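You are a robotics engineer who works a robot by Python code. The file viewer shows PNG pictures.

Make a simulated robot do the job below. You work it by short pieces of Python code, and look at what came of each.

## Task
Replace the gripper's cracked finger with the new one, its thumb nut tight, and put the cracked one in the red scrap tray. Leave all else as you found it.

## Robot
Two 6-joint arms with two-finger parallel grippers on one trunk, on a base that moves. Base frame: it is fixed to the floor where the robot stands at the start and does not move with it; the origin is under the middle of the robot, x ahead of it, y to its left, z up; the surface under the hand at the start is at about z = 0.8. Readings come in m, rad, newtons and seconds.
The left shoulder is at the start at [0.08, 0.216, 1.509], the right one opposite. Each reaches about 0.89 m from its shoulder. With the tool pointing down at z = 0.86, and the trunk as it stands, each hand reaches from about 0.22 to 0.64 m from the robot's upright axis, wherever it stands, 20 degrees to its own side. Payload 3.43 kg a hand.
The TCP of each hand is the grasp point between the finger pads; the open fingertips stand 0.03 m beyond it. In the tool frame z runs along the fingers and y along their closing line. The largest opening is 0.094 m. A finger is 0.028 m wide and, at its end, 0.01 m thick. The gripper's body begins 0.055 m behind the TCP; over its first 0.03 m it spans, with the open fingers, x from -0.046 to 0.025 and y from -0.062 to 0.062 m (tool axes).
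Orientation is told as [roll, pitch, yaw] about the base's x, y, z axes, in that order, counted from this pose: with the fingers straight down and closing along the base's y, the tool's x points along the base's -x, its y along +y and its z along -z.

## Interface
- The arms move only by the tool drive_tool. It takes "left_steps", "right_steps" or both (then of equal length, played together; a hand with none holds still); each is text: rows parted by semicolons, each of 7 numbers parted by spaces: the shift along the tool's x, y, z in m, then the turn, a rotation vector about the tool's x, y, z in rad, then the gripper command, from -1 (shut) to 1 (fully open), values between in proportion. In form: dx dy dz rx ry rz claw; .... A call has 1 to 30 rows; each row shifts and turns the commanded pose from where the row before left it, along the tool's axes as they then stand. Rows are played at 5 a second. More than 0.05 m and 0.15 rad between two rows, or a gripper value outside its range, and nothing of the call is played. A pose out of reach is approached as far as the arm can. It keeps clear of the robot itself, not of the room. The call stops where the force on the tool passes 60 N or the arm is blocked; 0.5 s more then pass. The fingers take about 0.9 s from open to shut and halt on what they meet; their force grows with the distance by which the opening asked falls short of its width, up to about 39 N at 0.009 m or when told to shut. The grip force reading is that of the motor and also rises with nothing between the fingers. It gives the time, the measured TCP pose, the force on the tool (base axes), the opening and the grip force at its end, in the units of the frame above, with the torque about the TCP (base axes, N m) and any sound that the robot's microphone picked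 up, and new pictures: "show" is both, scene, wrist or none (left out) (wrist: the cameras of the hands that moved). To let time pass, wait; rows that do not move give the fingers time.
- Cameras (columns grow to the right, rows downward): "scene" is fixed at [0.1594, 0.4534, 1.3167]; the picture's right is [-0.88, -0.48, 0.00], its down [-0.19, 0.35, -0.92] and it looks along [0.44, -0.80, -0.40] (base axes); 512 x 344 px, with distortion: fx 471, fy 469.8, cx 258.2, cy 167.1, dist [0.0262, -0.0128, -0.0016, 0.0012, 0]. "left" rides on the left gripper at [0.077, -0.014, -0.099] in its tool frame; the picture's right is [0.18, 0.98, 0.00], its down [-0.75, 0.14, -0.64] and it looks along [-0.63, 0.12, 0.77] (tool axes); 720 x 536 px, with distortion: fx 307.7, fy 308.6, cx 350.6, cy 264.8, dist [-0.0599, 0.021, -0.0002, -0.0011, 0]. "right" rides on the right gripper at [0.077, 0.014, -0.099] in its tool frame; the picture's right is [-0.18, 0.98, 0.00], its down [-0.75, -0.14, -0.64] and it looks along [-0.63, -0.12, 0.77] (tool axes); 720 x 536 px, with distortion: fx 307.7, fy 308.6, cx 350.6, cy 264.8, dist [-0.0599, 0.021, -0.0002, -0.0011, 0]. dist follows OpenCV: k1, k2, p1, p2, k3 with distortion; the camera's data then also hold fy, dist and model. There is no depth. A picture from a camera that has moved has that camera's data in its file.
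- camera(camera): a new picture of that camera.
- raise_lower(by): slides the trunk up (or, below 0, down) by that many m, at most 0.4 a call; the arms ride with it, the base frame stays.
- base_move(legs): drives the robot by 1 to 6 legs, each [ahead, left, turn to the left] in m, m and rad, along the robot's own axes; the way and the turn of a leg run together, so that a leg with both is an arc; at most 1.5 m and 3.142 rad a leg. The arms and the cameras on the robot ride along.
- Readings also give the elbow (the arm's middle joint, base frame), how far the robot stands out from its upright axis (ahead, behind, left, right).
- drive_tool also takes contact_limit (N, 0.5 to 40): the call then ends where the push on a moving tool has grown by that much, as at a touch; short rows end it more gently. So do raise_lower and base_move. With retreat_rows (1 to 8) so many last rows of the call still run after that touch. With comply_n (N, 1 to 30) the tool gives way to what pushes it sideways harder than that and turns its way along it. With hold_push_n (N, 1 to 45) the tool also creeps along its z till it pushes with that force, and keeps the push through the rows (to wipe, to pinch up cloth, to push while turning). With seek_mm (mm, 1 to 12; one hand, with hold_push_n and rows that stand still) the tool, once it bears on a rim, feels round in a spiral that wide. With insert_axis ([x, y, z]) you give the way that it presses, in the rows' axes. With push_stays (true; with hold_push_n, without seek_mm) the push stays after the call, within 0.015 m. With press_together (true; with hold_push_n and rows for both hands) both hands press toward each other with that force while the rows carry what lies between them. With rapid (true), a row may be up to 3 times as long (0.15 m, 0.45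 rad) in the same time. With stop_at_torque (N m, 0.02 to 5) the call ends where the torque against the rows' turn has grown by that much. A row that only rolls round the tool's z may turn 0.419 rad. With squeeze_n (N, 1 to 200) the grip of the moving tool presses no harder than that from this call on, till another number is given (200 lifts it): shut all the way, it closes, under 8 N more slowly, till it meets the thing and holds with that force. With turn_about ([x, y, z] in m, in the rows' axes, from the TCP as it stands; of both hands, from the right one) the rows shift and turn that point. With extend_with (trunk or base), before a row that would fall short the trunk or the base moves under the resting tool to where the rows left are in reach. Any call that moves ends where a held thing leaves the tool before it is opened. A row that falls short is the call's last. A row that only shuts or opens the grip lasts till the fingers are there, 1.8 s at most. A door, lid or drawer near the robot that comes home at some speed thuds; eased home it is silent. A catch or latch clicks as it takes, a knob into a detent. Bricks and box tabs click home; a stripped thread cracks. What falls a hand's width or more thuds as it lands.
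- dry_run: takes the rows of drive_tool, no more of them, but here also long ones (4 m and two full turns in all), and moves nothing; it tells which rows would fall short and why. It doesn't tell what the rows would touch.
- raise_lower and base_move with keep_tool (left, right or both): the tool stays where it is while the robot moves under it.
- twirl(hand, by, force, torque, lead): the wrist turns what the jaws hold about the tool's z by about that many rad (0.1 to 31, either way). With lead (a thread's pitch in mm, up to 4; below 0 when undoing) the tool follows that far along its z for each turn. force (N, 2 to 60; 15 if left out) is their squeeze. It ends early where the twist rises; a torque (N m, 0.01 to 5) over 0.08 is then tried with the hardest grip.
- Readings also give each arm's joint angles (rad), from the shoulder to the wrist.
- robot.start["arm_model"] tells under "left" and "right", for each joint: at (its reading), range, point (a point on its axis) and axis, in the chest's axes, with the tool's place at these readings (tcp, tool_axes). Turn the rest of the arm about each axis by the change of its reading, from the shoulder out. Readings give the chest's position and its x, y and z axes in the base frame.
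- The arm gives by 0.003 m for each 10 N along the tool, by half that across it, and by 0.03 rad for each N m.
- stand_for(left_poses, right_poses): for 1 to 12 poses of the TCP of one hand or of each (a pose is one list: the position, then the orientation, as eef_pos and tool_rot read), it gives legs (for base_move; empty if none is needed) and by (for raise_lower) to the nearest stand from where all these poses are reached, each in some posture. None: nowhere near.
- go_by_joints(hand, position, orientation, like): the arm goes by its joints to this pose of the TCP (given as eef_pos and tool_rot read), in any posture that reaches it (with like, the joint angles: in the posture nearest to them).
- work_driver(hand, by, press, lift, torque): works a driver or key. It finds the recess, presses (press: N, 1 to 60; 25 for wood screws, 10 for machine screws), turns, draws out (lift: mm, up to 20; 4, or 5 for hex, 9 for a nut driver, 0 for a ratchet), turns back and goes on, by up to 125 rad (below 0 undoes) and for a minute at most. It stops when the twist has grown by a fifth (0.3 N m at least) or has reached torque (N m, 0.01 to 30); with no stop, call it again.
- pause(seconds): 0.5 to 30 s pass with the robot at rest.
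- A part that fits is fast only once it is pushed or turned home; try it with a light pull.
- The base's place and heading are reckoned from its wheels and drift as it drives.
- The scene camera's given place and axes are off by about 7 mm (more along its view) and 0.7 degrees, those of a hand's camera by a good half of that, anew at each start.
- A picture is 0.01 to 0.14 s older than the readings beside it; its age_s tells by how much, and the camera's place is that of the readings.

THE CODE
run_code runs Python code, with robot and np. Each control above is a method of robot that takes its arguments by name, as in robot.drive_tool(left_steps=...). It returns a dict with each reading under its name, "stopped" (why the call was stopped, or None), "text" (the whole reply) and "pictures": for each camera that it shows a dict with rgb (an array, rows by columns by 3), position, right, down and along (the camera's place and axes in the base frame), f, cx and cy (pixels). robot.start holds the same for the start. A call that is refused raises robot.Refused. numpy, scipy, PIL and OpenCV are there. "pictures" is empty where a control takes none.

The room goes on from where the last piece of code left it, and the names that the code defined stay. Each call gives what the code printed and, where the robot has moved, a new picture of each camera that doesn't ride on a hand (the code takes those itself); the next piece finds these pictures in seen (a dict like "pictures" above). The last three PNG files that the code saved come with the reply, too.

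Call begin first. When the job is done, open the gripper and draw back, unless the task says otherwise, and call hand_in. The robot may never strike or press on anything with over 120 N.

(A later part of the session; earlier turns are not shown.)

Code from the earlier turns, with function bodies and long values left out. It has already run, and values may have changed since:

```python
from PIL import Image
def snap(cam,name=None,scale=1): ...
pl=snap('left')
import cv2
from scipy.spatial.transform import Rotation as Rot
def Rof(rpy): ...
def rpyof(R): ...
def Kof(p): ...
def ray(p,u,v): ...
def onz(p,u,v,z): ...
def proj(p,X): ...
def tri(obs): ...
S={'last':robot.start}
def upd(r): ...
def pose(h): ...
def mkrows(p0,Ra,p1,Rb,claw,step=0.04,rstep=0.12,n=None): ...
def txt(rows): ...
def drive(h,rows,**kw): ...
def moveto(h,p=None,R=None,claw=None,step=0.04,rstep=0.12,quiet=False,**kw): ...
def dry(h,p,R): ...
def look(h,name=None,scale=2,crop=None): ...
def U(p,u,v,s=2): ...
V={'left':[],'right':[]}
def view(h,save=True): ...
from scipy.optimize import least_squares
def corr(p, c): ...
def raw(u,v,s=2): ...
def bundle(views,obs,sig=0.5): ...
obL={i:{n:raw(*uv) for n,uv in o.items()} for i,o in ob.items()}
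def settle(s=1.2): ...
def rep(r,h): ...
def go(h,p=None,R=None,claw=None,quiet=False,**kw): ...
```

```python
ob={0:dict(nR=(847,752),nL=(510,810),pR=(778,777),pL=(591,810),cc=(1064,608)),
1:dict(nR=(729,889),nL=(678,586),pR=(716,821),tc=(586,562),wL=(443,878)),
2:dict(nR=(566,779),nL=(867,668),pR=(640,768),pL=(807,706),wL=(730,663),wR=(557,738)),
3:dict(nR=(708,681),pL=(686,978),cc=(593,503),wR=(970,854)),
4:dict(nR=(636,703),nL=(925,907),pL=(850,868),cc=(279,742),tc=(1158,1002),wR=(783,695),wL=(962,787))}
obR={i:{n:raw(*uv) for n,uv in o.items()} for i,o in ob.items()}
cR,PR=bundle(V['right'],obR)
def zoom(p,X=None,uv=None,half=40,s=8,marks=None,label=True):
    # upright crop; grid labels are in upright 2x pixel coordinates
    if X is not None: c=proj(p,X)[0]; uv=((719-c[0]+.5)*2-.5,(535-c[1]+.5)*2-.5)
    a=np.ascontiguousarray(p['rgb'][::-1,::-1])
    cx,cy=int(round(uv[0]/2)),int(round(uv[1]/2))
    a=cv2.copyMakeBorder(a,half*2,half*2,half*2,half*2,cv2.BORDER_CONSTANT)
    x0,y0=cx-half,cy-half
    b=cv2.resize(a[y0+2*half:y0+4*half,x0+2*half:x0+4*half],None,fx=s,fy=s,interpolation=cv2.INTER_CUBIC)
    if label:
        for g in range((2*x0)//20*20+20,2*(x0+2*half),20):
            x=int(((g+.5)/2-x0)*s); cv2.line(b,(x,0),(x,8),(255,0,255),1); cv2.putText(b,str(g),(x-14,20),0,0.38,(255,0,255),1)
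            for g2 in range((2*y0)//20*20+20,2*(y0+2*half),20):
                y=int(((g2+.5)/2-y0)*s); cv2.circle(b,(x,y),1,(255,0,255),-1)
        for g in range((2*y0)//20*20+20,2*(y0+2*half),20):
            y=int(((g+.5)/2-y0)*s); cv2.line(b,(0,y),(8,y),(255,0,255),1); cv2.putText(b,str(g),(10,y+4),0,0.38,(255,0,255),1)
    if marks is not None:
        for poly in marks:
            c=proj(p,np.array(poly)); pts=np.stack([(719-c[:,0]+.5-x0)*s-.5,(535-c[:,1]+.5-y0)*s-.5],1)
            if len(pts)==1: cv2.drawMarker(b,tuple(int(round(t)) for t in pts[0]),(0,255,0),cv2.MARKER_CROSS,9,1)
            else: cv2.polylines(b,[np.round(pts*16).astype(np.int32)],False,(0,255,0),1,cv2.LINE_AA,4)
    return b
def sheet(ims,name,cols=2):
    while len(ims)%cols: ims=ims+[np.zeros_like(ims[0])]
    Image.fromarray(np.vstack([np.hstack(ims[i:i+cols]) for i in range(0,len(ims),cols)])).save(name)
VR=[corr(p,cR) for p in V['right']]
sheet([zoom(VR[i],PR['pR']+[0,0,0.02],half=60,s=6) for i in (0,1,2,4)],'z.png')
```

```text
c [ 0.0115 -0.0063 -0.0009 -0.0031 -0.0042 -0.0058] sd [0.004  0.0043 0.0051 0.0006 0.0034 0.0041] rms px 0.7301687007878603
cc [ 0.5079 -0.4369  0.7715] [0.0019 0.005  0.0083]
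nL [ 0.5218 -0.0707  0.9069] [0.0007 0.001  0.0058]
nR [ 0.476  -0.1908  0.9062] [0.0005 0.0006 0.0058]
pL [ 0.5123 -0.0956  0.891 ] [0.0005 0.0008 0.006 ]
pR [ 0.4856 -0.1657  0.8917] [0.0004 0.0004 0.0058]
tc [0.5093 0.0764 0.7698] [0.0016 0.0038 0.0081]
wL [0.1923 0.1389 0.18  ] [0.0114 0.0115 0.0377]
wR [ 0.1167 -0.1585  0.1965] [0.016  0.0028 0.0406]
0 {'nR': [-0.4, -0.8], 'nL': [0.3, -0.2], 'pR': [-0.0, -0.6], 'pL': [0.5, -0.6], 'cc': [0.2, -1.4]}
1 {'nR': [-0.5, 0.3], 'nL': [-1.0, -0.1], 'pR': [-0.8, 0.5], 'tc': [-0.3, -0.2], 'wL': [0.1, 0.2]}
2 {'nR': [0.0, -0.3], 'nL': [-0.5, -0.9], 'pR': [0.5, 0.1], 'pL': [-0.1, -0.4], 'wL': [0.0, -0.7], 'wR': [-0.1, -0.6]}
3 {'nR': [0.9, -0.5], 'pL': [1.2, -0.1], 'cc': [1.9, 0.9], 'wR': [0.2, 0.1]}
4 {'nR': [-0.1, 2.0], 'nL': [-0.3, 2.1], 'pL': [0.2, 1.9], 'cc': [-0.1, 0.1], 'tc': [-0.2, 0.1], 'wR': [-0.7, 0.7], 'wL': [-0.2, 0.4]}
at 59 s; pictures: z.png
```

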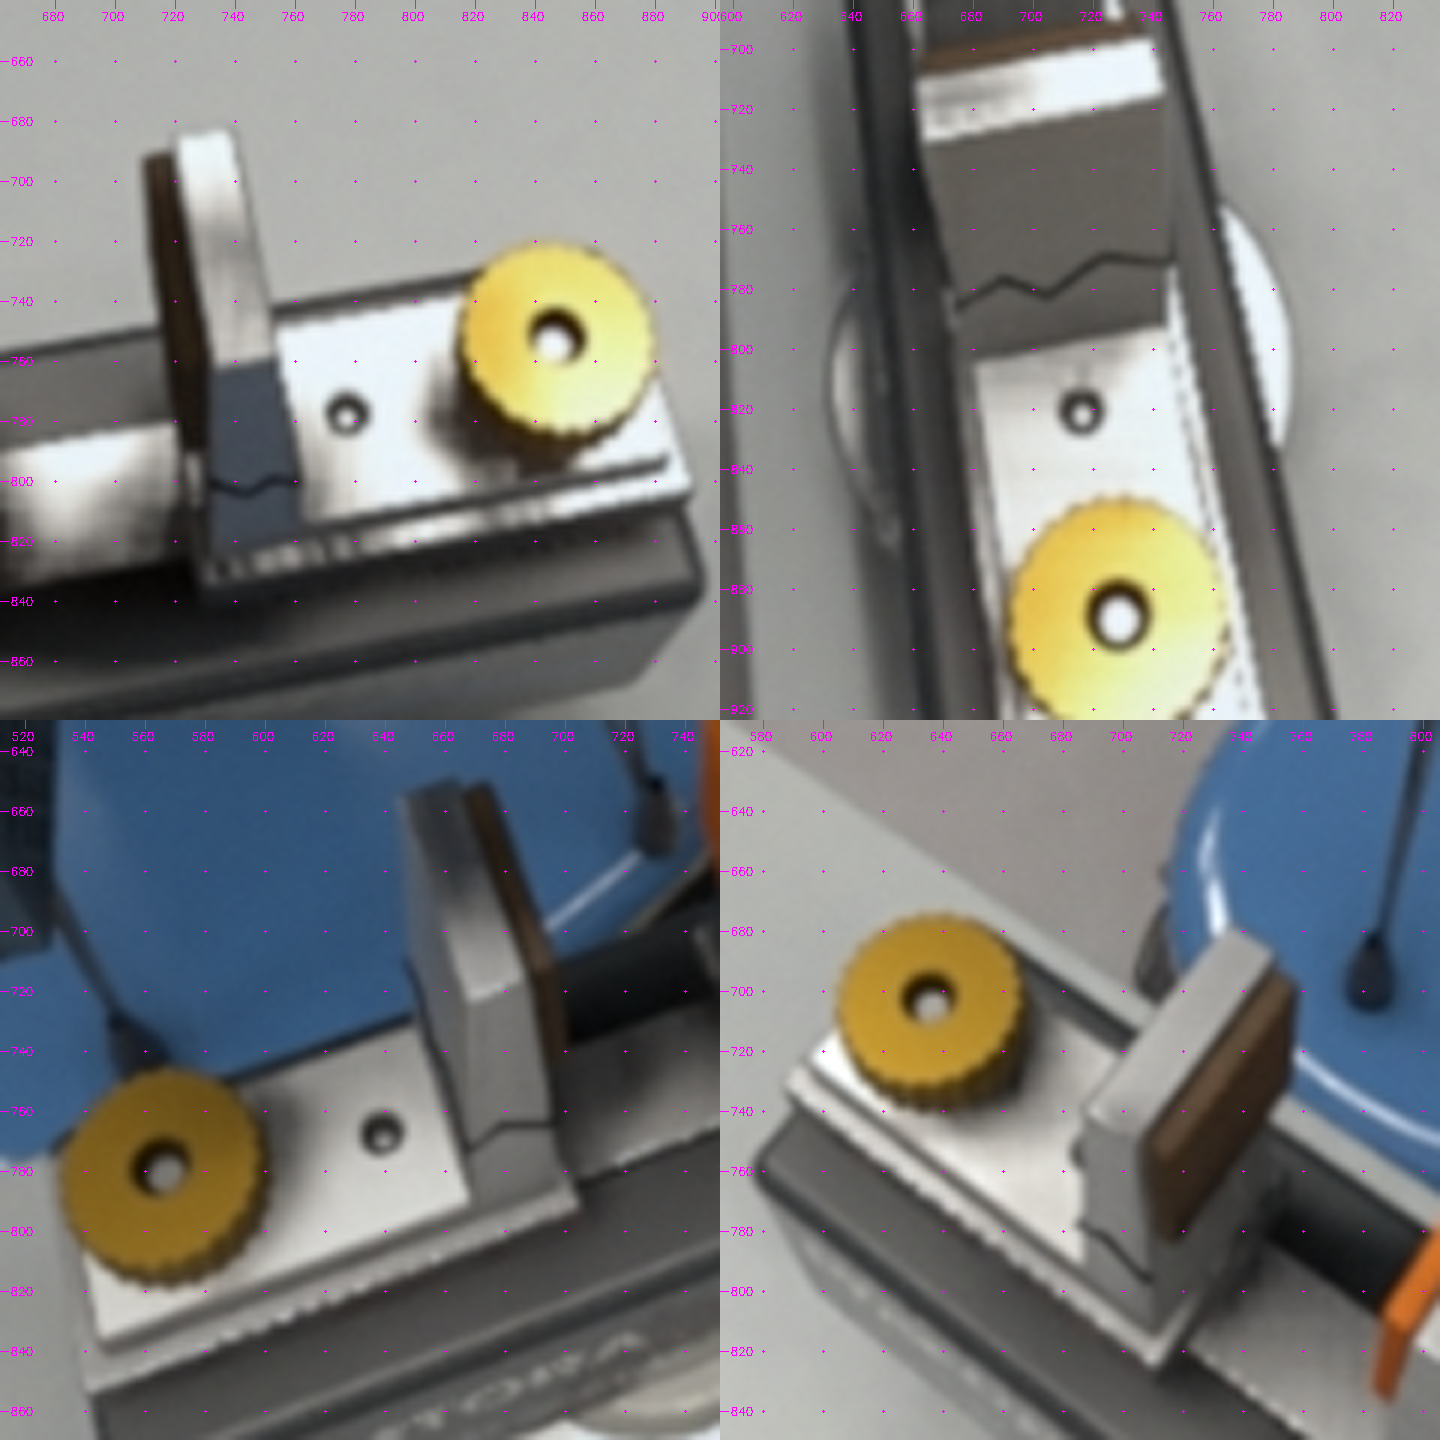

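```python
print('cabinet',onz(*U(VR[2],247,557),0),onz(*U(VR[4],1167,588),0))
moveto('right',[0.52,-0.17,1.06],Rof([0,0,-1.0]),quiet=True)
go('right',[0.58,-0.26,1.10],Rof([0,0,0.45]))
go('left',[0.55,0.25,1.10],Rof([0,0,0]))
r=upd(robot.base_move(legs=[[0.15,-0.05,0],[0,0,0.6]]));print(r['text'])
```

```text
cabinet [-0.859 -0.485  0.   ] [-0.4503  0.641   0.    ]
right t 66.3 pos [0.5811, -0.2601, 1.1005] rot [0.003, -0.001, 0.447] F [-0.1, 0.28, -0.08] T [0.01, 0.03, -0.04] w 0.0941 g 0.0 stop: None
SHORT? [-0.0322 -0.0504 -0.0313]
left t 66.6 pos [0.5178, 0.1996, 1.0687] rot [0.003, -0.011, 0.007] F [1.0, 0.4, -0.2] T [-0.01, -0.01, 0.01] w 0.0939 g 0.2 stop: None
   > left hand out of reach, approached as far as the arm can: row 1 (row 1: joint 5 at its end (1 is at the shoulder); short by 0.036 m and 0.017 rad)
left t 67.8 pos [0.5178, 0.1996, 1.0687] rot [0.003, -0.011, 0.007] F [0.32, -0.06, -0.09] T [0.01, -0.04, 0.01] w 0.0939 g 0.0 stop: None
time: 71.7
left_eef_pos: [0.4664, 0.4052, 1.0681]
left_tool_rot: [0.007, -0.007, 0.6]
left_contact_force: [-0.1, 0.2, 0.7]
left_ft_torque: [0.0, -0.03, 0.01]
left_width: 0.0939
left_grasp_force: 0.0
left_joint angles: [-0.038, 0.274, 0.0, 1.744, -0.005, -2.011, 0.044]
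left_elbow: [0.2053, 0.244, 1.1702]
right_eef_pos: [0.7746, 0.0604, 1.1003]
right_tool_rot: [0.001, -0.001, 1.04]
right_contact_force: [0.1, 0.6, -0.6]
right_ft_torque: [-0.01, 0.01, -0.01]
right_width: 0.0941
right_grasp_force: 0.0
right_joint angles: [0.089, 0.478, 0.0, 1.532, 0.002, -2.011, -0.536]
right_elbow: [0.5105, -0.0851, 1.204]
trunk travel left (down, up): [-0.84, 0.0]
robot x, y, heading: [0.1459, -0.0468, 0.595]
stands out: [0.63, 0.412, 0.368, 0.359]
chest position: [0.1483, -0.0502, 1.5075]
chest axes: [[0.8293, 0.5587, -0.0005], [-0.5587, 0.8293, 0.0007], [0.0008, -0.0004, 1.0]]
at 72 s; pictures: scene
```

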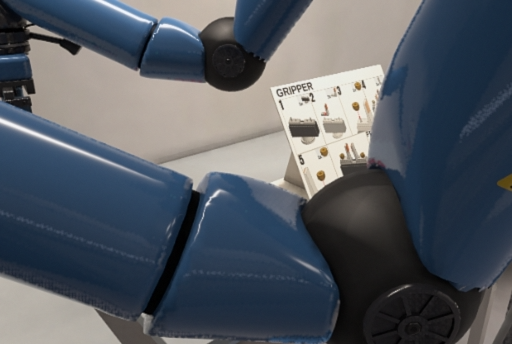

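```python
dry('right',[0.93,-0.17,1.12],Rof([0,0,1.06]))
go('right',[0.93,-0.17,1.12],Rof([0,0,1.06]))
print(S['last']['right_elbow'],S['last']['right_joint angles'])
V['right2']=[]
pa=view('right')
```

```text
every row is in reach
right t 75.1 pos [0.9318, -0.1707, 1.1194] rot [-0.002, 0.007, 1.058] F [0.27, -0.1, -0.01] T [-0.02, -0.01, 0.01] w 0.0941 g 0.2 stop: None
[0.6144, -0.1766, 1.2773] [0.569, 0.778, 0.0, 1.059, -0.005, -1.838, -1.035]
at 75 s; pictures: scene, right5.png
```

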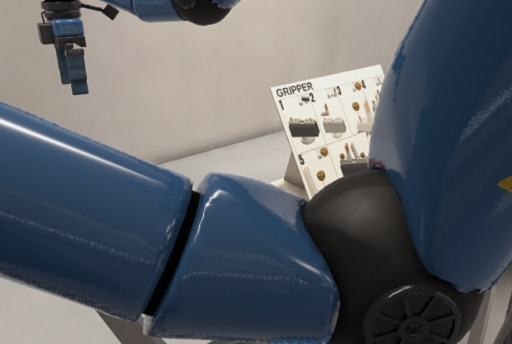

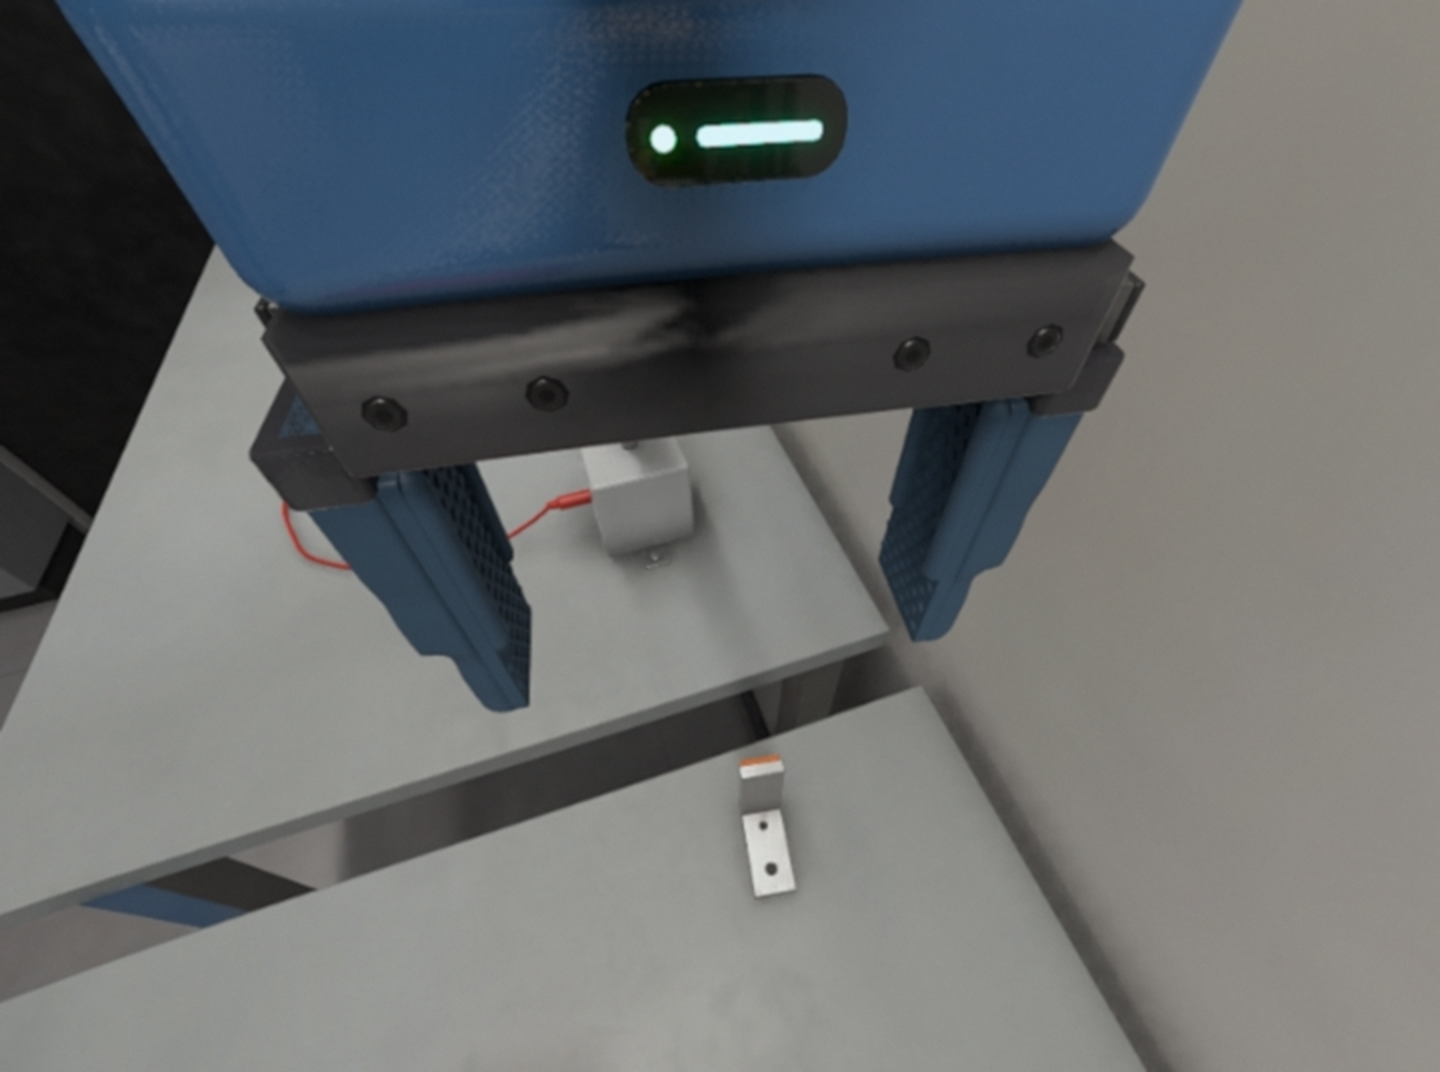

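```python
r=upd(robot.raise_lower(by=-0.18)); r=settle(); rep(r,'right'); print(r['right_elbow'],r['left_eef_pos'],r['left_elbow'])
pb=view('right')
go('right',[0.975,-0.14,0.94],Rof([0,0,1.06])); pc=view('right')
go('right',[0.91,-0.11,0.94],Rof([0,0,1.06])); pd=view('right')
```

```text
right t 79.1 pos [0.9314, -0.1707, 0.9388] rot [-0.002, 0.007, 1.058] F [0.27, -0.07, -0.19] T [0.0, 0.0, 0.02] w 0.0941 g 0.1 stop: None
[0.6132, -0.1768, 1.0988] [0.4651, 0.4058, 0.8891] [0.2052, 0.2428, 0.9908]
right t 81.3 pos [0.9754, -0.1392, 0.9409] rot [0.004, -0.008, 1.057] F [-0.12, -0.03, 0.02] T [0.0, 0.02, -0.01] w 0.0941 g 0.0 stop: None
right t 83.5 pos [0.9078, -0.1115, 0.9407] rot [-0.001, 0.003, 1.067] F [0.12, -0.06, 0.0] T [-0.01, 0.0, 0.0] w 0.0941 g 0.1 stop: None
at 84 s; pictures: scene, right6.png, right7.png, right8.png
```

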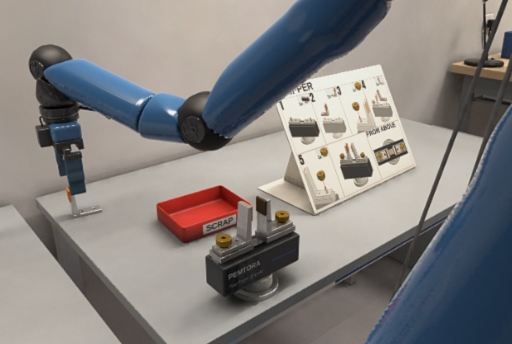

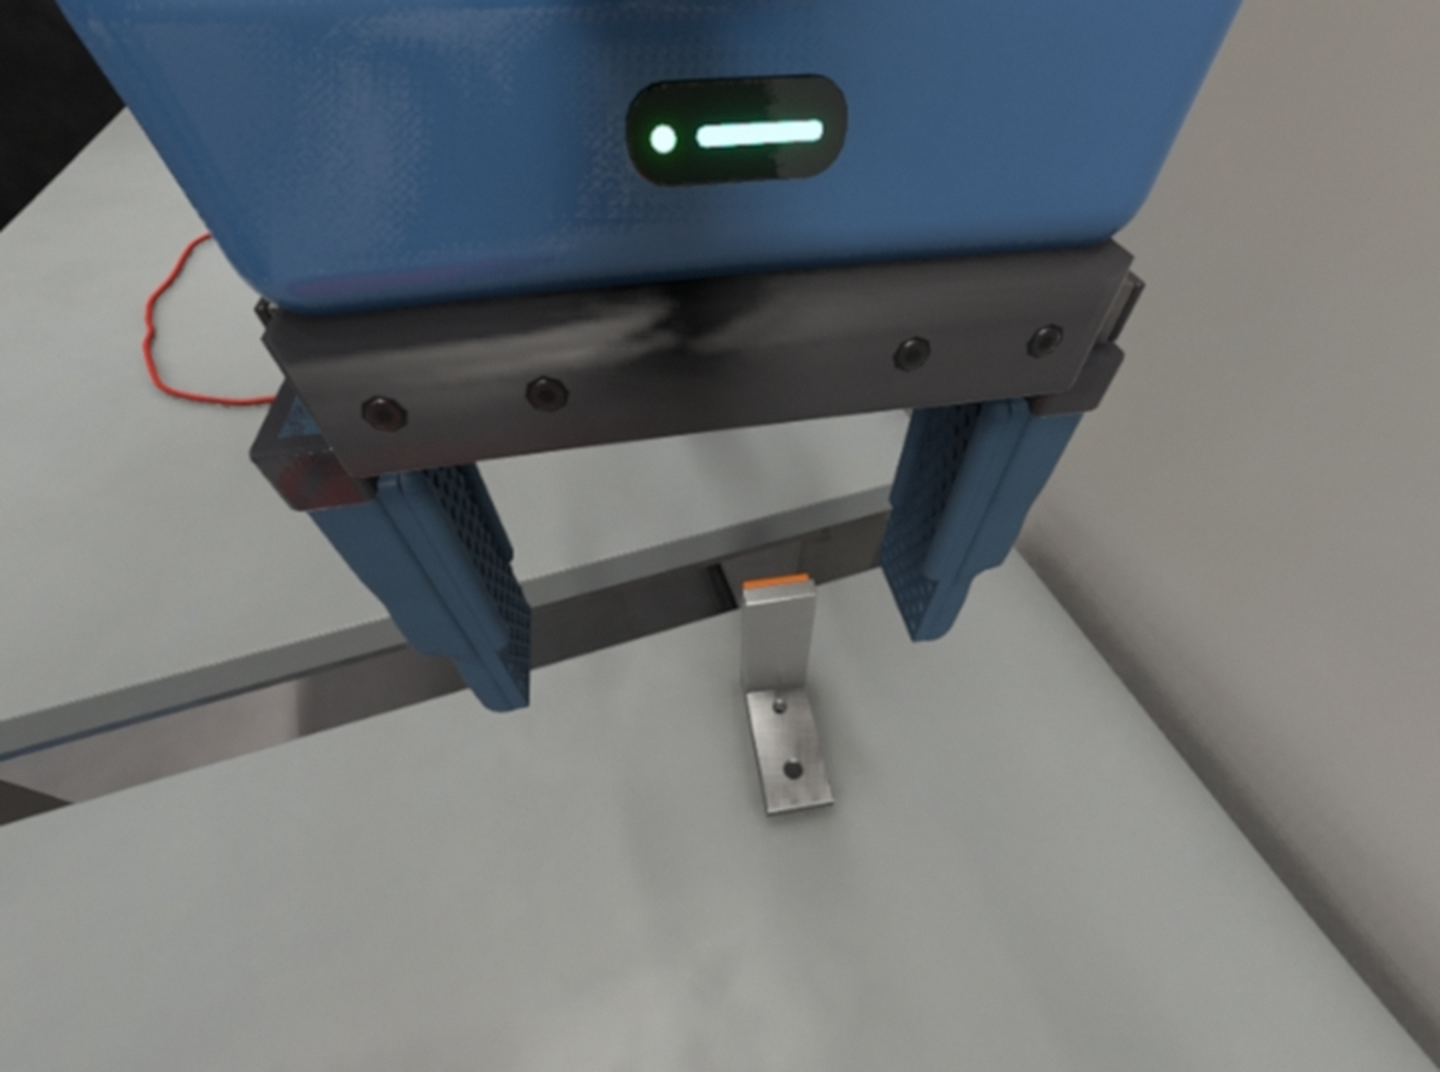

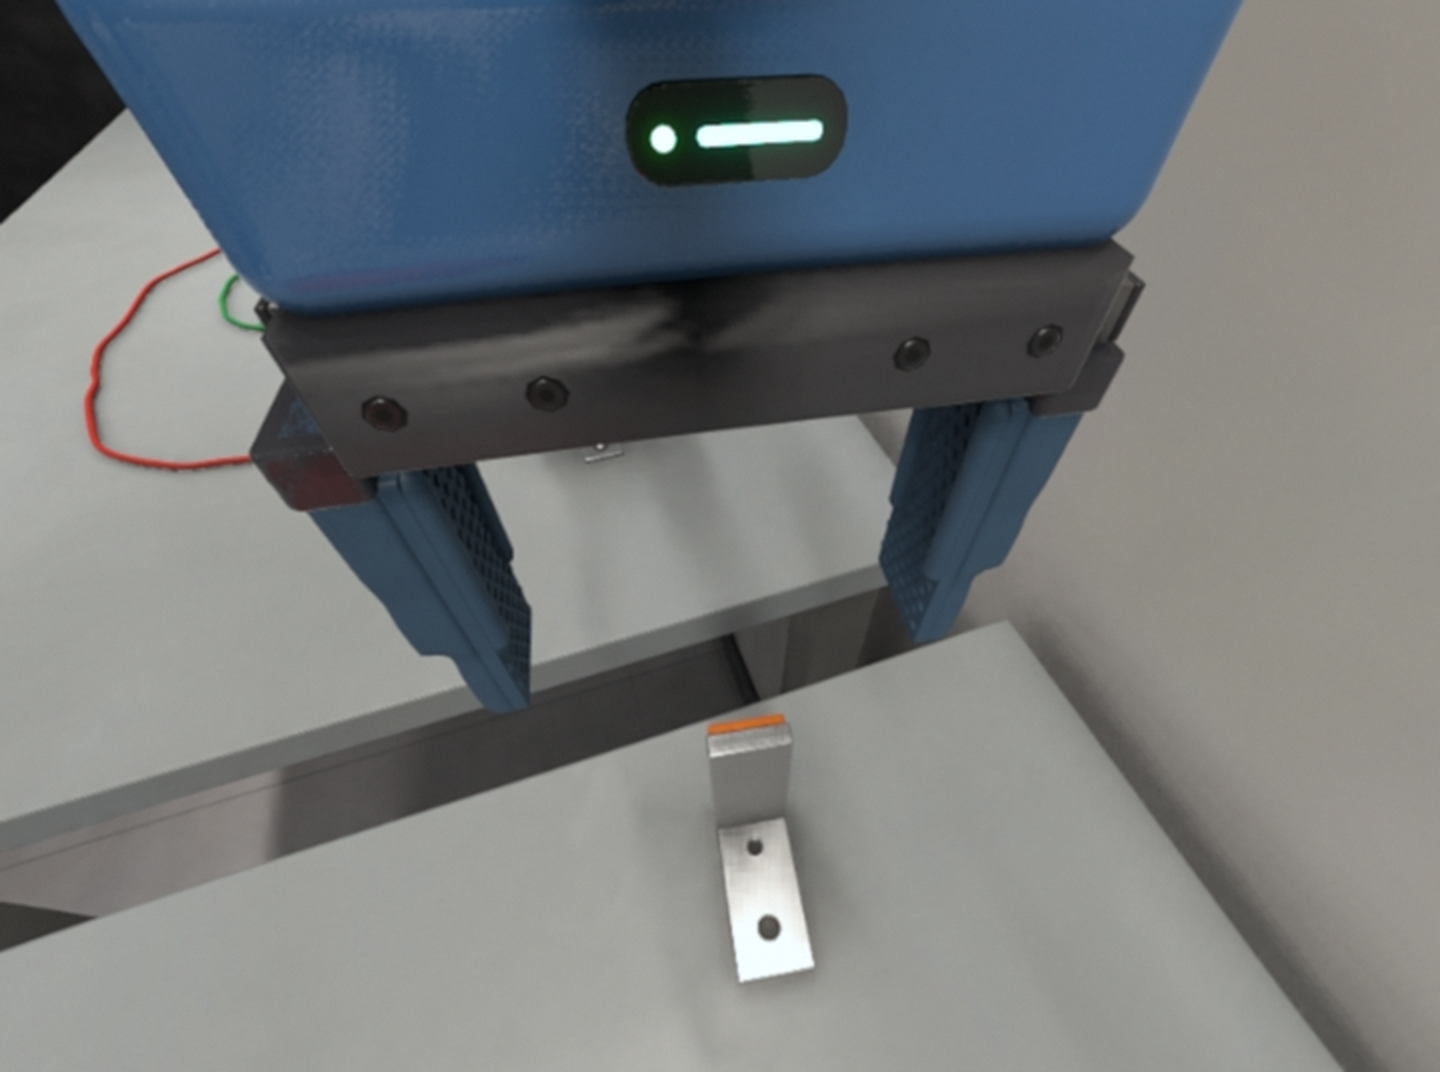

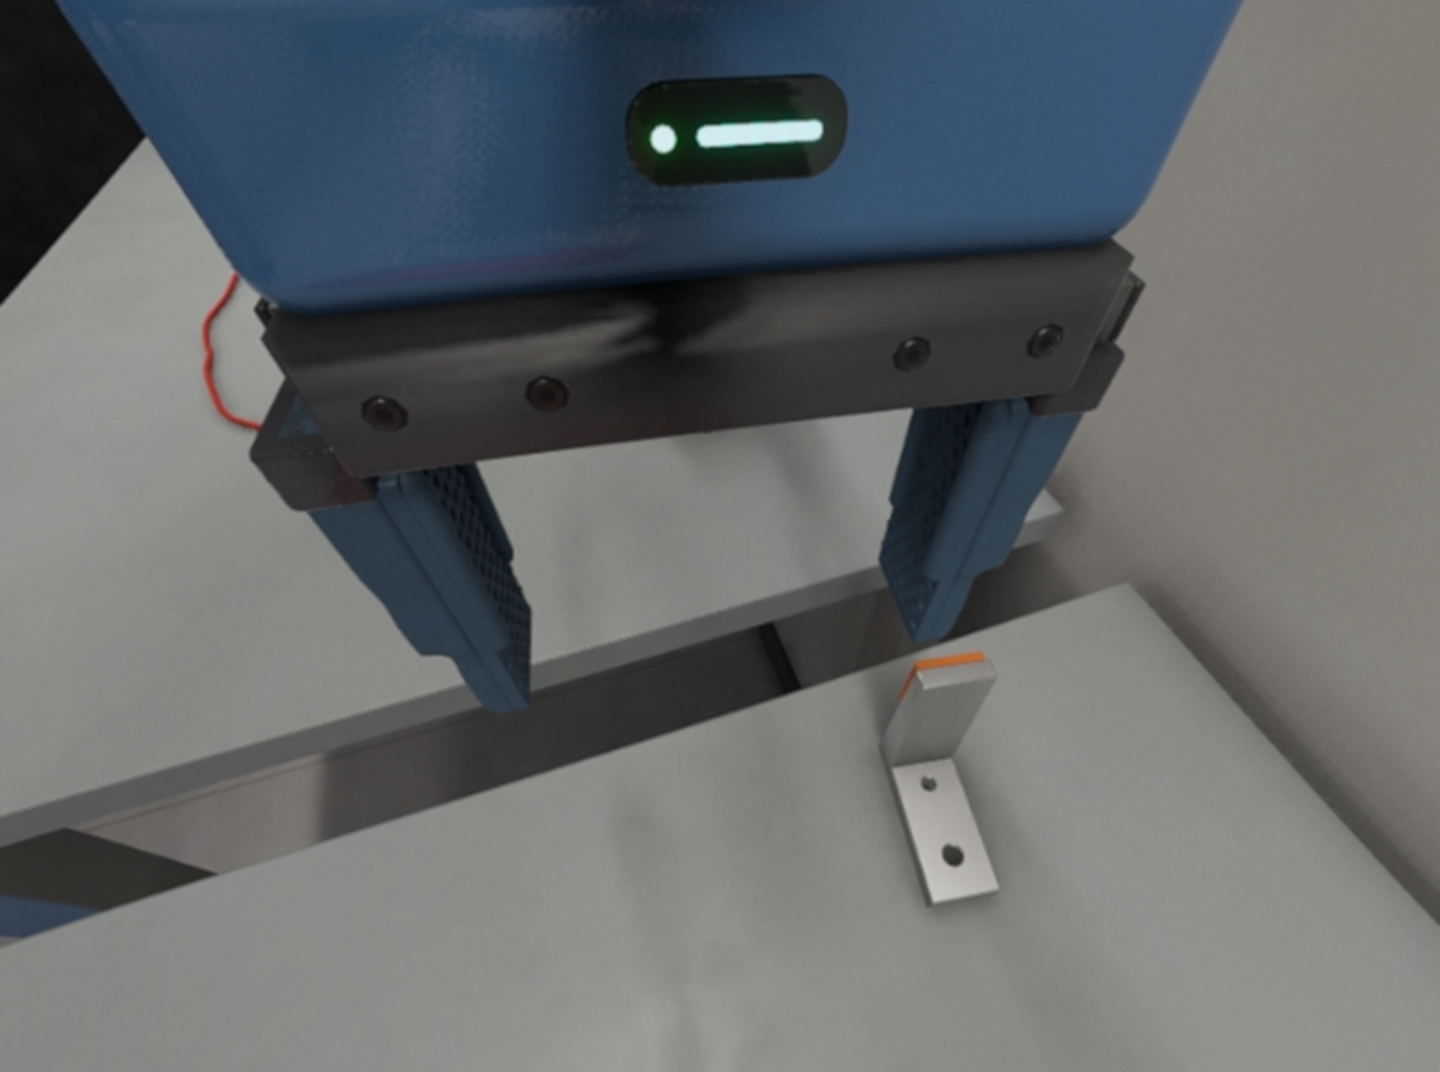

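```python
sheet([zoom(pa,uv=(768,826),half=45,s=8),zoom(pb,uv=(785,695),half=72,s=5),zoom(pc,uv=(760,848),half=72,s=5),zoom(pd,uv=(940,780),half=72,s=5)],'z.png')
sheet([zoom(pb,uv=(490,650),half=45,s=8),zoom(pb,uv=(930,580),half=45,s=8),zoom(V['left'][1],uv=(510,600),half=45,s=8),zoom(V['left'][4],uv=(980,660),half=45,s=8)],'z2.png')
```

```text
at 84 s; pictures: z.png, z2.png
```

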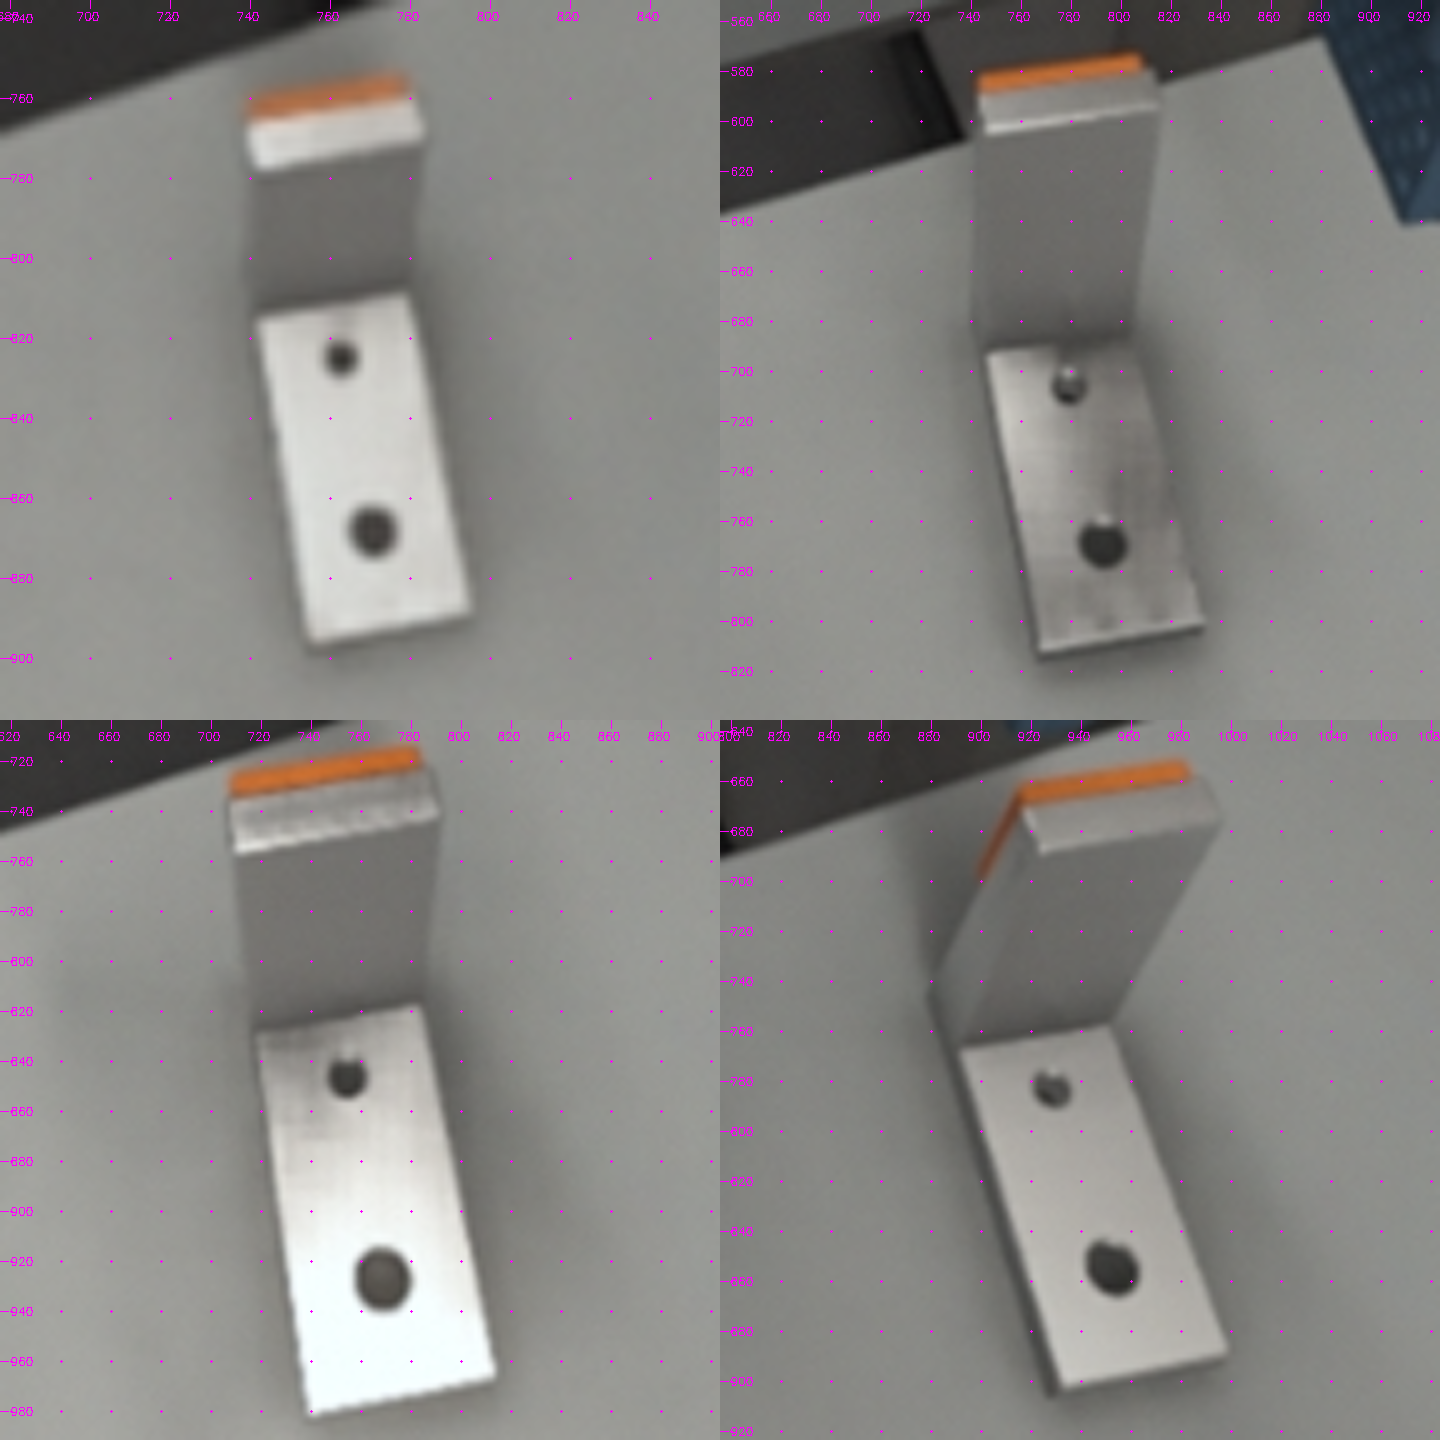

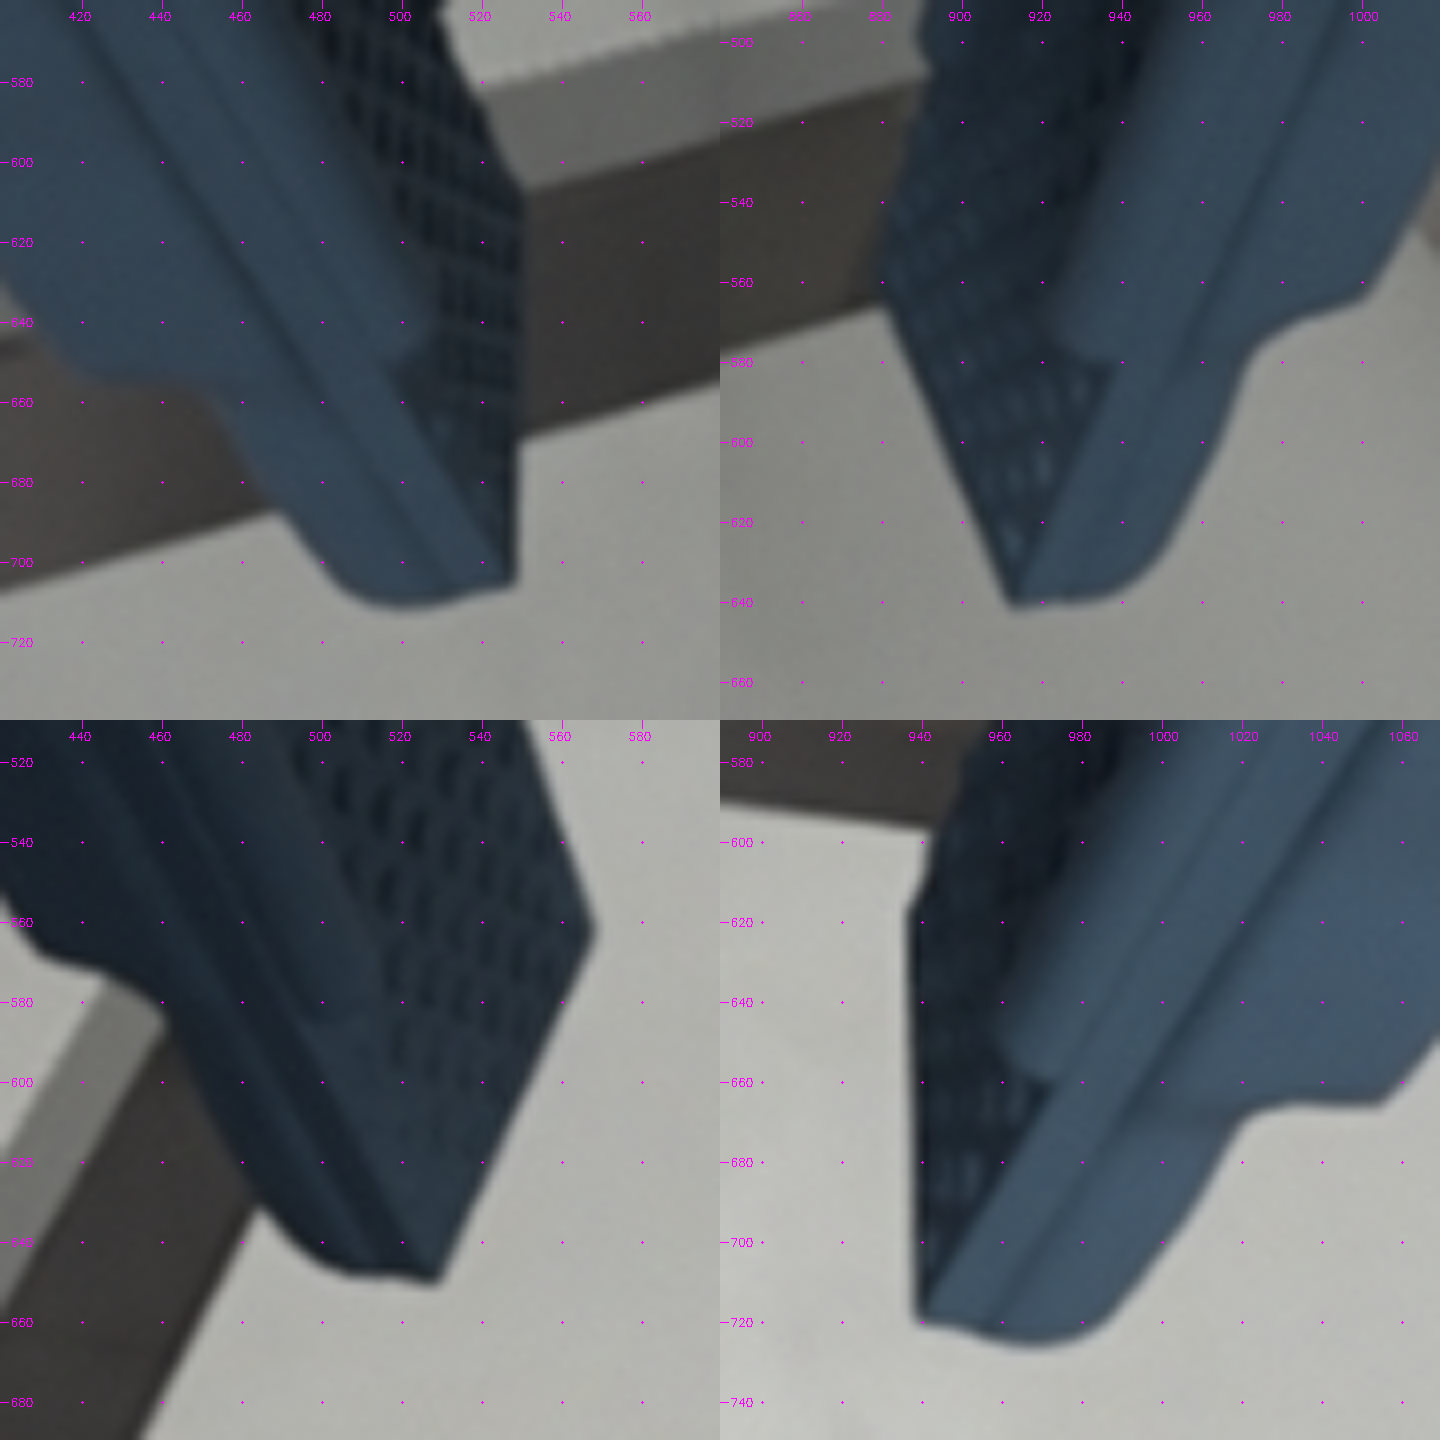

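```python
TOOLOBS={'right':dict(nl=(529,706),fl=(530,607),nr=(912,642),fr=(879,560),s1=(384,413),s2=(547,394),s3=(912,353),s4=(1045,340)),
'left':dict(nl=(530,651),fl=(569,562),nr=(939,721),fr=(937,617),s1=(343,314),s2=(490,325),s3=(908,368),s4=(1098,389))}
def Mof(p):
    M=np.stack([p['right'],p['down'],p['along']],1); u,s,vt=np.linalg.svd(M); return u@vt
NOM={}
for h,ps_ in (('right',V['right'][:9]),):
    NOM[h]=(np.mean([p['R'].T@(p['position']-p['tcp']) for p in ps_],0),Rot.from_matrix([p['R'].T@Mof(p) for p in ps_]).mean().as_matrix())
    print(NOM[h], [np.round(1000*(p['R'].T@(p['position']-p['tcp'])-NOM[h][0]),2) for p in ps_])
p=pl; R_=Rof(robot.start['left_tool_rot']); NOM['left']=(R_.T@(p['position']-robot.start['left_eef_pos']),R_.T@Mof(p)); print(NOM['left'])
def toolcam(h,c,base=None):
    p=dict(V[h][0] if base is None else base); p['position']=NOM[h][0]; p['right'],p['down'],p['along']=NOM[h][1].T
    return corr(p,c)
def fproj(pos,M,X,p):
    Y=(X-pos)@M; x=Y[:,0]/Y[:,2]; y=Y[:,1]/Y[:,2]; k1,k2,p1,p2,_=p['dist']; r2=x*x+y*y; d=1+k1*r2+k2*r2*r2
    return np.stack([p['f']*(x*d+2*p1*x*y+p2*(r2+2*x*x))+p['cx'],p['fy']*(y*d+p1*(r2+2*y*y)+2*p2*x*y)+p['cy']],1)
def camtool(h,p):
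    Rt=Mof(p)@NOM[h][1].T; return p['position']-Rt@NOM[h][0],Rt
def bundle2(OBS,sig=0.35,sp=0.0005,sr=0.002,verbose=True):
    keys=list(OBS); names=sorted({n for o in OBS.values() for n in o})
    X0=[]
    for n in names:
        o=[(V[h][i],*raw(*OBS[(h,i)][n])) for h,i in keys if n in OBS[(h,i)]]
        X0.append(tri(o)[0])
    T={k:camtool(k[0],V[k[0]][k[1]]) for k in keys}
    nP=len(names); o1=12+7; o2=o1+3*nP
    IDX={k:[names.index(n) for n in OBS[k]] for k in keys}; UV={k:np.array([raw(*uv) for uv in OBS[k].values()]) for k in keys}
    def f(x):
        C={'left':x[:6],'right':x[6:12]}; a,zt,w,xs,zs,y1,y2=x[12:19]; P=x[o1:o2].reshape(-1,3); res=[]; cm={}
        for h in C:
            cm[h]=(NOM[h][0]+NOM[h][1]@C[h][3:],NOM[h][1]@Rot.from_rotvec(C[h][:3]).as_matrix())
        for j,k in enumerate(keys):
            e=x[o2+6*j:o2+6*j+6]; t,R=T[k]; R=Rot.from_rotvec(e[:3]).as_matrix()@R; t=t+e[3:]
            res.append(((fproj(t+R@cm[k[0]][0],R@cm[k[0]][1],P[IDX[k]],V[k[0]][0])-UV[k])/sig).ravel())
        G=np.array([[a,w,zt],[-a,w,zt],[a,-w,zt],[-a,-w,zt],[xs,y1,zs],[xs,y2,zs],[xs,-y2,zs],[xs,-y1,zs]])
        for h in C:
            res.append(((fproj(*cm[h],G,V[h][0])-np.array([raw(*uv) for uv in TOOLOBS[h].values()]))/0.6).ravel())
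            res+= [C[h][:3]/0.007,C[h][3:]/0.004]
        res.append([(a-0.014)/0.002,(zt-0.03)/0.001,(w-0.047)/0.001])
        E=x[o2:].reshape(-1,6); res+=[(E[:,:3]/sr).ravel(),(E[:,3:]/sp).ravel()]
        return np.concatenate(res)
    x0=np.r_[np.zeros(12),0.014,0.03,0.047,0.025,-0.06,0.04,0.02,np.ravel(X0),np.zeros(6*len(keys))]
    s=least_squares(f,x0,x_scale=1e-3,loss='soft_l1',f_scale=2,max_nfev=40)
    sd=np.sqrt(np.diag(np.linalg.inv(s.jac.T@s.jac)))
    P={n:s.x[o1+3*i:o1+3*i+3] for i,n in enumerate(names)}
    if verbose:
        print('cL',s.x[:6],sd[:6]);print('cR',s.x[6:12],sd[6:12]);print('tool',s.x[12:19],sd[12:19])
        for i,n in enumerate(names): print(n,P[n],sd[o1+3*i:o1+3*i+3])
        k0=0
        for j,k in enumerate(keys):
            m=2*len(OBS[k]); print(k,'maxres px %.2f'%(np.abs(s.fun[k0:k0+m]).max()*sig),np.round(s.x[o2+6*j:o2+6*j+6]*1000,1)); k0+=m
        print('tool res',np.round(s.fun[k0:k0+16]*.6,1),np.round(s.fun[k0+22:k0+38]*.6,1))
    return {'left':s.x[:6],'right':s.x[6:12]},P,{k:s.x[o2+6*j:o2+6*j+6] for j,k in enumerate(keys)}
def unraw(uv): return ((719-uv[0]+.5)*2-.5,(535-uv[1]+.5)*2-.5)
OBS={('left',i):{n:unraw(uv) for n,uv in o.items() if n[0]!='w'} for i,o in obL.items()}
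OBS.update({('right',i):{n:unraw(uv) for n,uv in o.items() if n[0]!='w'} for i,o in obR.items()})
OBS[('right',5)]=dict(Fh=(770.6,868.3),Fp=(762.7,824.8),Fe1=(754.5,896.5),Fe2=(795.5,888.5),Fr1=(741.5,815),Fr2=(779.5,808.5),Ft1=(741.5,778.5),Ft2=(784,770),Ftc=(920,686))
OBS[('right',6)]=dict(Fh=(792.7,768),Fp=(779,705.5),Fe1=(767.5,812.5),Fe2=(833,801.5),Fr1=(746,692.5),Fr2=(805,686),Ft1=(745.5,605.5),Ft2=(816,593.5))
OBS[('right',7)]=dict(Fh=(769,927),Fp=(754.5,845.5),Fe1=(738.5,982),Fe2=(814,966.5),Fr1=(717.5,828),Fr2=(784,817),Ft1=(709,757.5),Ft2=(791.5,742),Ftc=(1008,620))
OBS[('right',8)]=dict(Fh=(952.5,854.3),Fp=(928.3,782.5),Fe1=(931.5,903),Fe2=(999,888),Fr1=(891.5,767),Fr2=(952,757.5),Ft1=(924,689.5),Ft2=(997,676),Ftc=(1128,583))
CC,PP,EE=bundle2(OBS)
```

```text
(array([ 0.0775,  0.0146, -0.0993]), array([[-0.1843, -0.7538, -0.6308],
       [ 0.9829, -0.1408, -0.1189],
       [ 0.0008, -0.6419,  0.7668]])) [array([ 0.73, -0.38, -0.36]), array([ 0.38,  0.72, -0.53]), array([-2.  , -0.86, -0.07]), array([-0.66, -3.18,  0.01]), array([ 0.61, -1.5 ,  1.31]), array([0.57, 1.75, 0.58]), array([0.69, 0.54, 0.48]), array([-0.45,  2.25, -0.99]), array([ 0.13,  0.66, -0.42])]
(array([ 0.077 , -0.0166, -0.0989]), array([[ 0.1845, -0.7537, -0.6308],
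       [ 0.9828,  0.1417,  0.1181],
       [ 0.0003, -0.6418,  0.7669]]))
cL [-0.0053 -0.0011  0.0008  0.0018 -0.0007  0.0005] [0.0021 0.0015 0.0015 0.0003 0.0007 0.0015]
cR [ 0.0027 -0.0014 -0.0009 -0.0046 -0.0002 -0.0089] [0.0022 0.0015 0.0015 0.0002 0.0007 0.0016]
tool [ 0.0138  0.0302  0.048   0.0243 -0.0636  0.0397  0.0218] [0.0002 0.001  0.0005 0.0007 0.0013 0.0006 0.0003]
Fe1 [ 0.9326 -0.1944  0.8059] [0.0007 0.0008 0.0025]
Fe2 [ 0.9546 -0.2071  0.8055] [0.0008 0.0008 0.0026]
Fh [ 0.9504 -0.1891  0.8079] [0.0008 0.0008 0.0026]
Fp [ 0.9636 -0.1666  0.8081] [0.0009 0.0009 0.0025]
Fr1 [ 0.9572 -0.1533  0.8079] [0.0009 0.0009 0.0025]
Fr2 [ 0.979  -0.1661  0.8064] [0.001  0.0009 0.0026]
Ft1 [ 0.9591 -0.1496  0.867 ] [0.0008 0.0009 0.0021]
Ft2 [ 0.9809 -0.1619  0.8677] [0.0009 0.0008 0.0021]
Ftc [ 1.1223 -0.1681  0.8003] [0.002  0.001  0.0027]
cc [ 0.5079 -0.4205  0.7999] [0.0006 0.0033 0.0036]
nL [ 0.5208 -0.0742  0.9211] [0.0003 0.0007 0.0017]
nR [ 0.4775 -0.19    0.9206] [0.0003 0.0005 0.0017]
pL [ 0.5118 -0.0984  0.9061] [0.0003 0.0005 0.0018]
pR [ 0.4865 -0.1657  0.9061] [0.0003 0.0003 0.0018]
tc [0.508  0.0603 0.8009] [0.0005 0.0024 0.0035]
('left', 0) maxres px 0.64 [ 0.3 -0.4  0.2 -1.2 -0.5  0.2]
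('left', 1) maxres px 0.44 [-1.2  2.3 -0.1 -0.3 -0.1  0.5]
('left', 2) maxres px 0.42 [ 2.1  1.5 -0.3 -0.9  2.3 -0.4]
('left', 3) maxres px 0.31 [-0.9 -0.3 -0.1  0.1  1.6  0. ]
('left', 4) maxres px 0.24 [ 1.2 -1.8  1.3  1.4  0.2  0.2]
('left', 5) maxres px 0.44 [ 2.6  0.3  0.4 -0.2  2.1  0.1]
('right', 0) maxres px 0.30 [ 0.9  0.5 -1.5  0.2 -0.2  0. ]
('right', 1) maxres px 0.65 [-1.4 -0.9 -0.7  0.5 -0.1 -0.6]
('right', 2) maxres px 0.28 [-2.3  0.4 -0.6 -0.1 -1.2 -0.2]
('right', 3) maxres px 0.52 [-2.5 -2.9  1.   1.9 -0.3 -0.1]
('right', 4) maxres px 0.57 [ 1.7  1.8  0.7 -0.4 -1.5  0.3]
('right', 5) maxres px 0.21 [-1.7 -1.2 -0.4  0.1 -0.2  0.1]
('right', 6) maxres px 0.56 [ 1.3 -0.8  0.8  0.5  0.6  0.2]
('right', 7) maxres px 0.30 [-0.1  1.2  0.6 -0.4 -0.6 -0.7]
('right', 8) maxres px 0.61 [-0.2  0.1 -0.9 -0.2  0.2  0.3]
tool res [ 1.2  0.2  0.5  0.3  0.8  0.1  0.8 -0.2 -0.2  0.8 -0.2 -0.2  0.2  0.1
  0.2 -0.6] [ 0.  -0.1 -0.7 -1.6 -0.7  0.1  0.4  0.9 -0.  -0.1  0.2  0.4 -0.2 -0.1
 -0.3 -0.1]
at 84 s; pictures: none, as the robot has not moved
```

```python
for h,m in (('left',[0.077,-0.014,-0.099]),('right',[0.077,0.014,-0.099])):
    for p in V[h]:
        Rt=Mof(p)@NOM[h][1].T
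        print(h,np.round(1000*(p['position']-p['tcp']-p['R']@m),1),np.round(1000*Rot.from_matrix(Rt@p['R'].T).as_rotvec(),1))
prev=None
for i in range(4):
    r=settle(0.7); p=robot.camera(camera='right')['pictures']['right']
    g=cv2.cvtColor(p['rgb'],cv2.COLOR_RGB2GRAY)[60:220,200:330].astype(np.float32)
    print(r['right_eef_pos'],r['right_tool_rot'],p['position'],p['along'],None if prev is None else np.round(cv2.phaseCorrelate(prev,g)[0],2)); prev=g
```

```text
left [ 1.2 -1.1  0.1] [ 1.4 -0.3 -3. ]
left [ 0.2 -2.  -0.6] [ 1.6 -0.6 -2. ]
left [-0.8 -2.   0.6] [-0.9  1.6 -1.3]
left [ 0.3 -1.2 -0.6] [-1.2  2.6 -2.8]
left [-0.4 -1.3 -0.4] [-2.2  2.1  0.8]
left [ 0.4 -2.   0.1] [-0.3 -1.9 -1.4]
right [-1.1  0.6  0.6] [-1.5  1.1  0.6]
right [-1.6 -0.3  0.8] [-0.8  2.1  1.7]
right [-1.2  1.   0.3] [ 2.  -0.8 -0.3]
right [-2.6  0.2  0.3] [ 1.6  0.7 -0.6]
right [ 0.6  1.3 -1. ] [-3.  -1.2 -0.1]
right [-2.6  0.2 -0.3] [ 2.9 -0.8 -1.9]
right [-1.6 -0.5 -0.2] [ 1.8 -0.2 -1.2]
right [-2.5  1.4  1.3] [-1.4 -1.4  1.1]
right [-1.4  0.1  0.7] [-0.9  0.8  0.6]
[0.9078, -0.1115, 0.9407] [-0.001, 0.005, 1.067] [ 0.857  -0.1718  1.0406] [ 0.4073  0.4922 -0.7693] None
[0.9077, -0.1115, 0.9407] [-0.001, 0.005, 1.067] [ 0.8569 -0.1718  1.0407] [ 0.4073  0.4922 -0.7693] [ 0.52 -0.03]
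[0.9077, -0.1115, 0.9407] [-0.001, 0.003, 1.067] [ 0.8569 -0.1718  1.0407] [ 0.4073  0.4922 -0.7693] [ 0.49 -0.02]
[0.9077, -0.1115, 0.9407] [-0.001, 0.005, 1.067] [ 0.8569 -0.1718  1.0407] [ 0.4073  0.4922 -0.7693] [0.47 0.05]
at 86 s; pictures: scene
```

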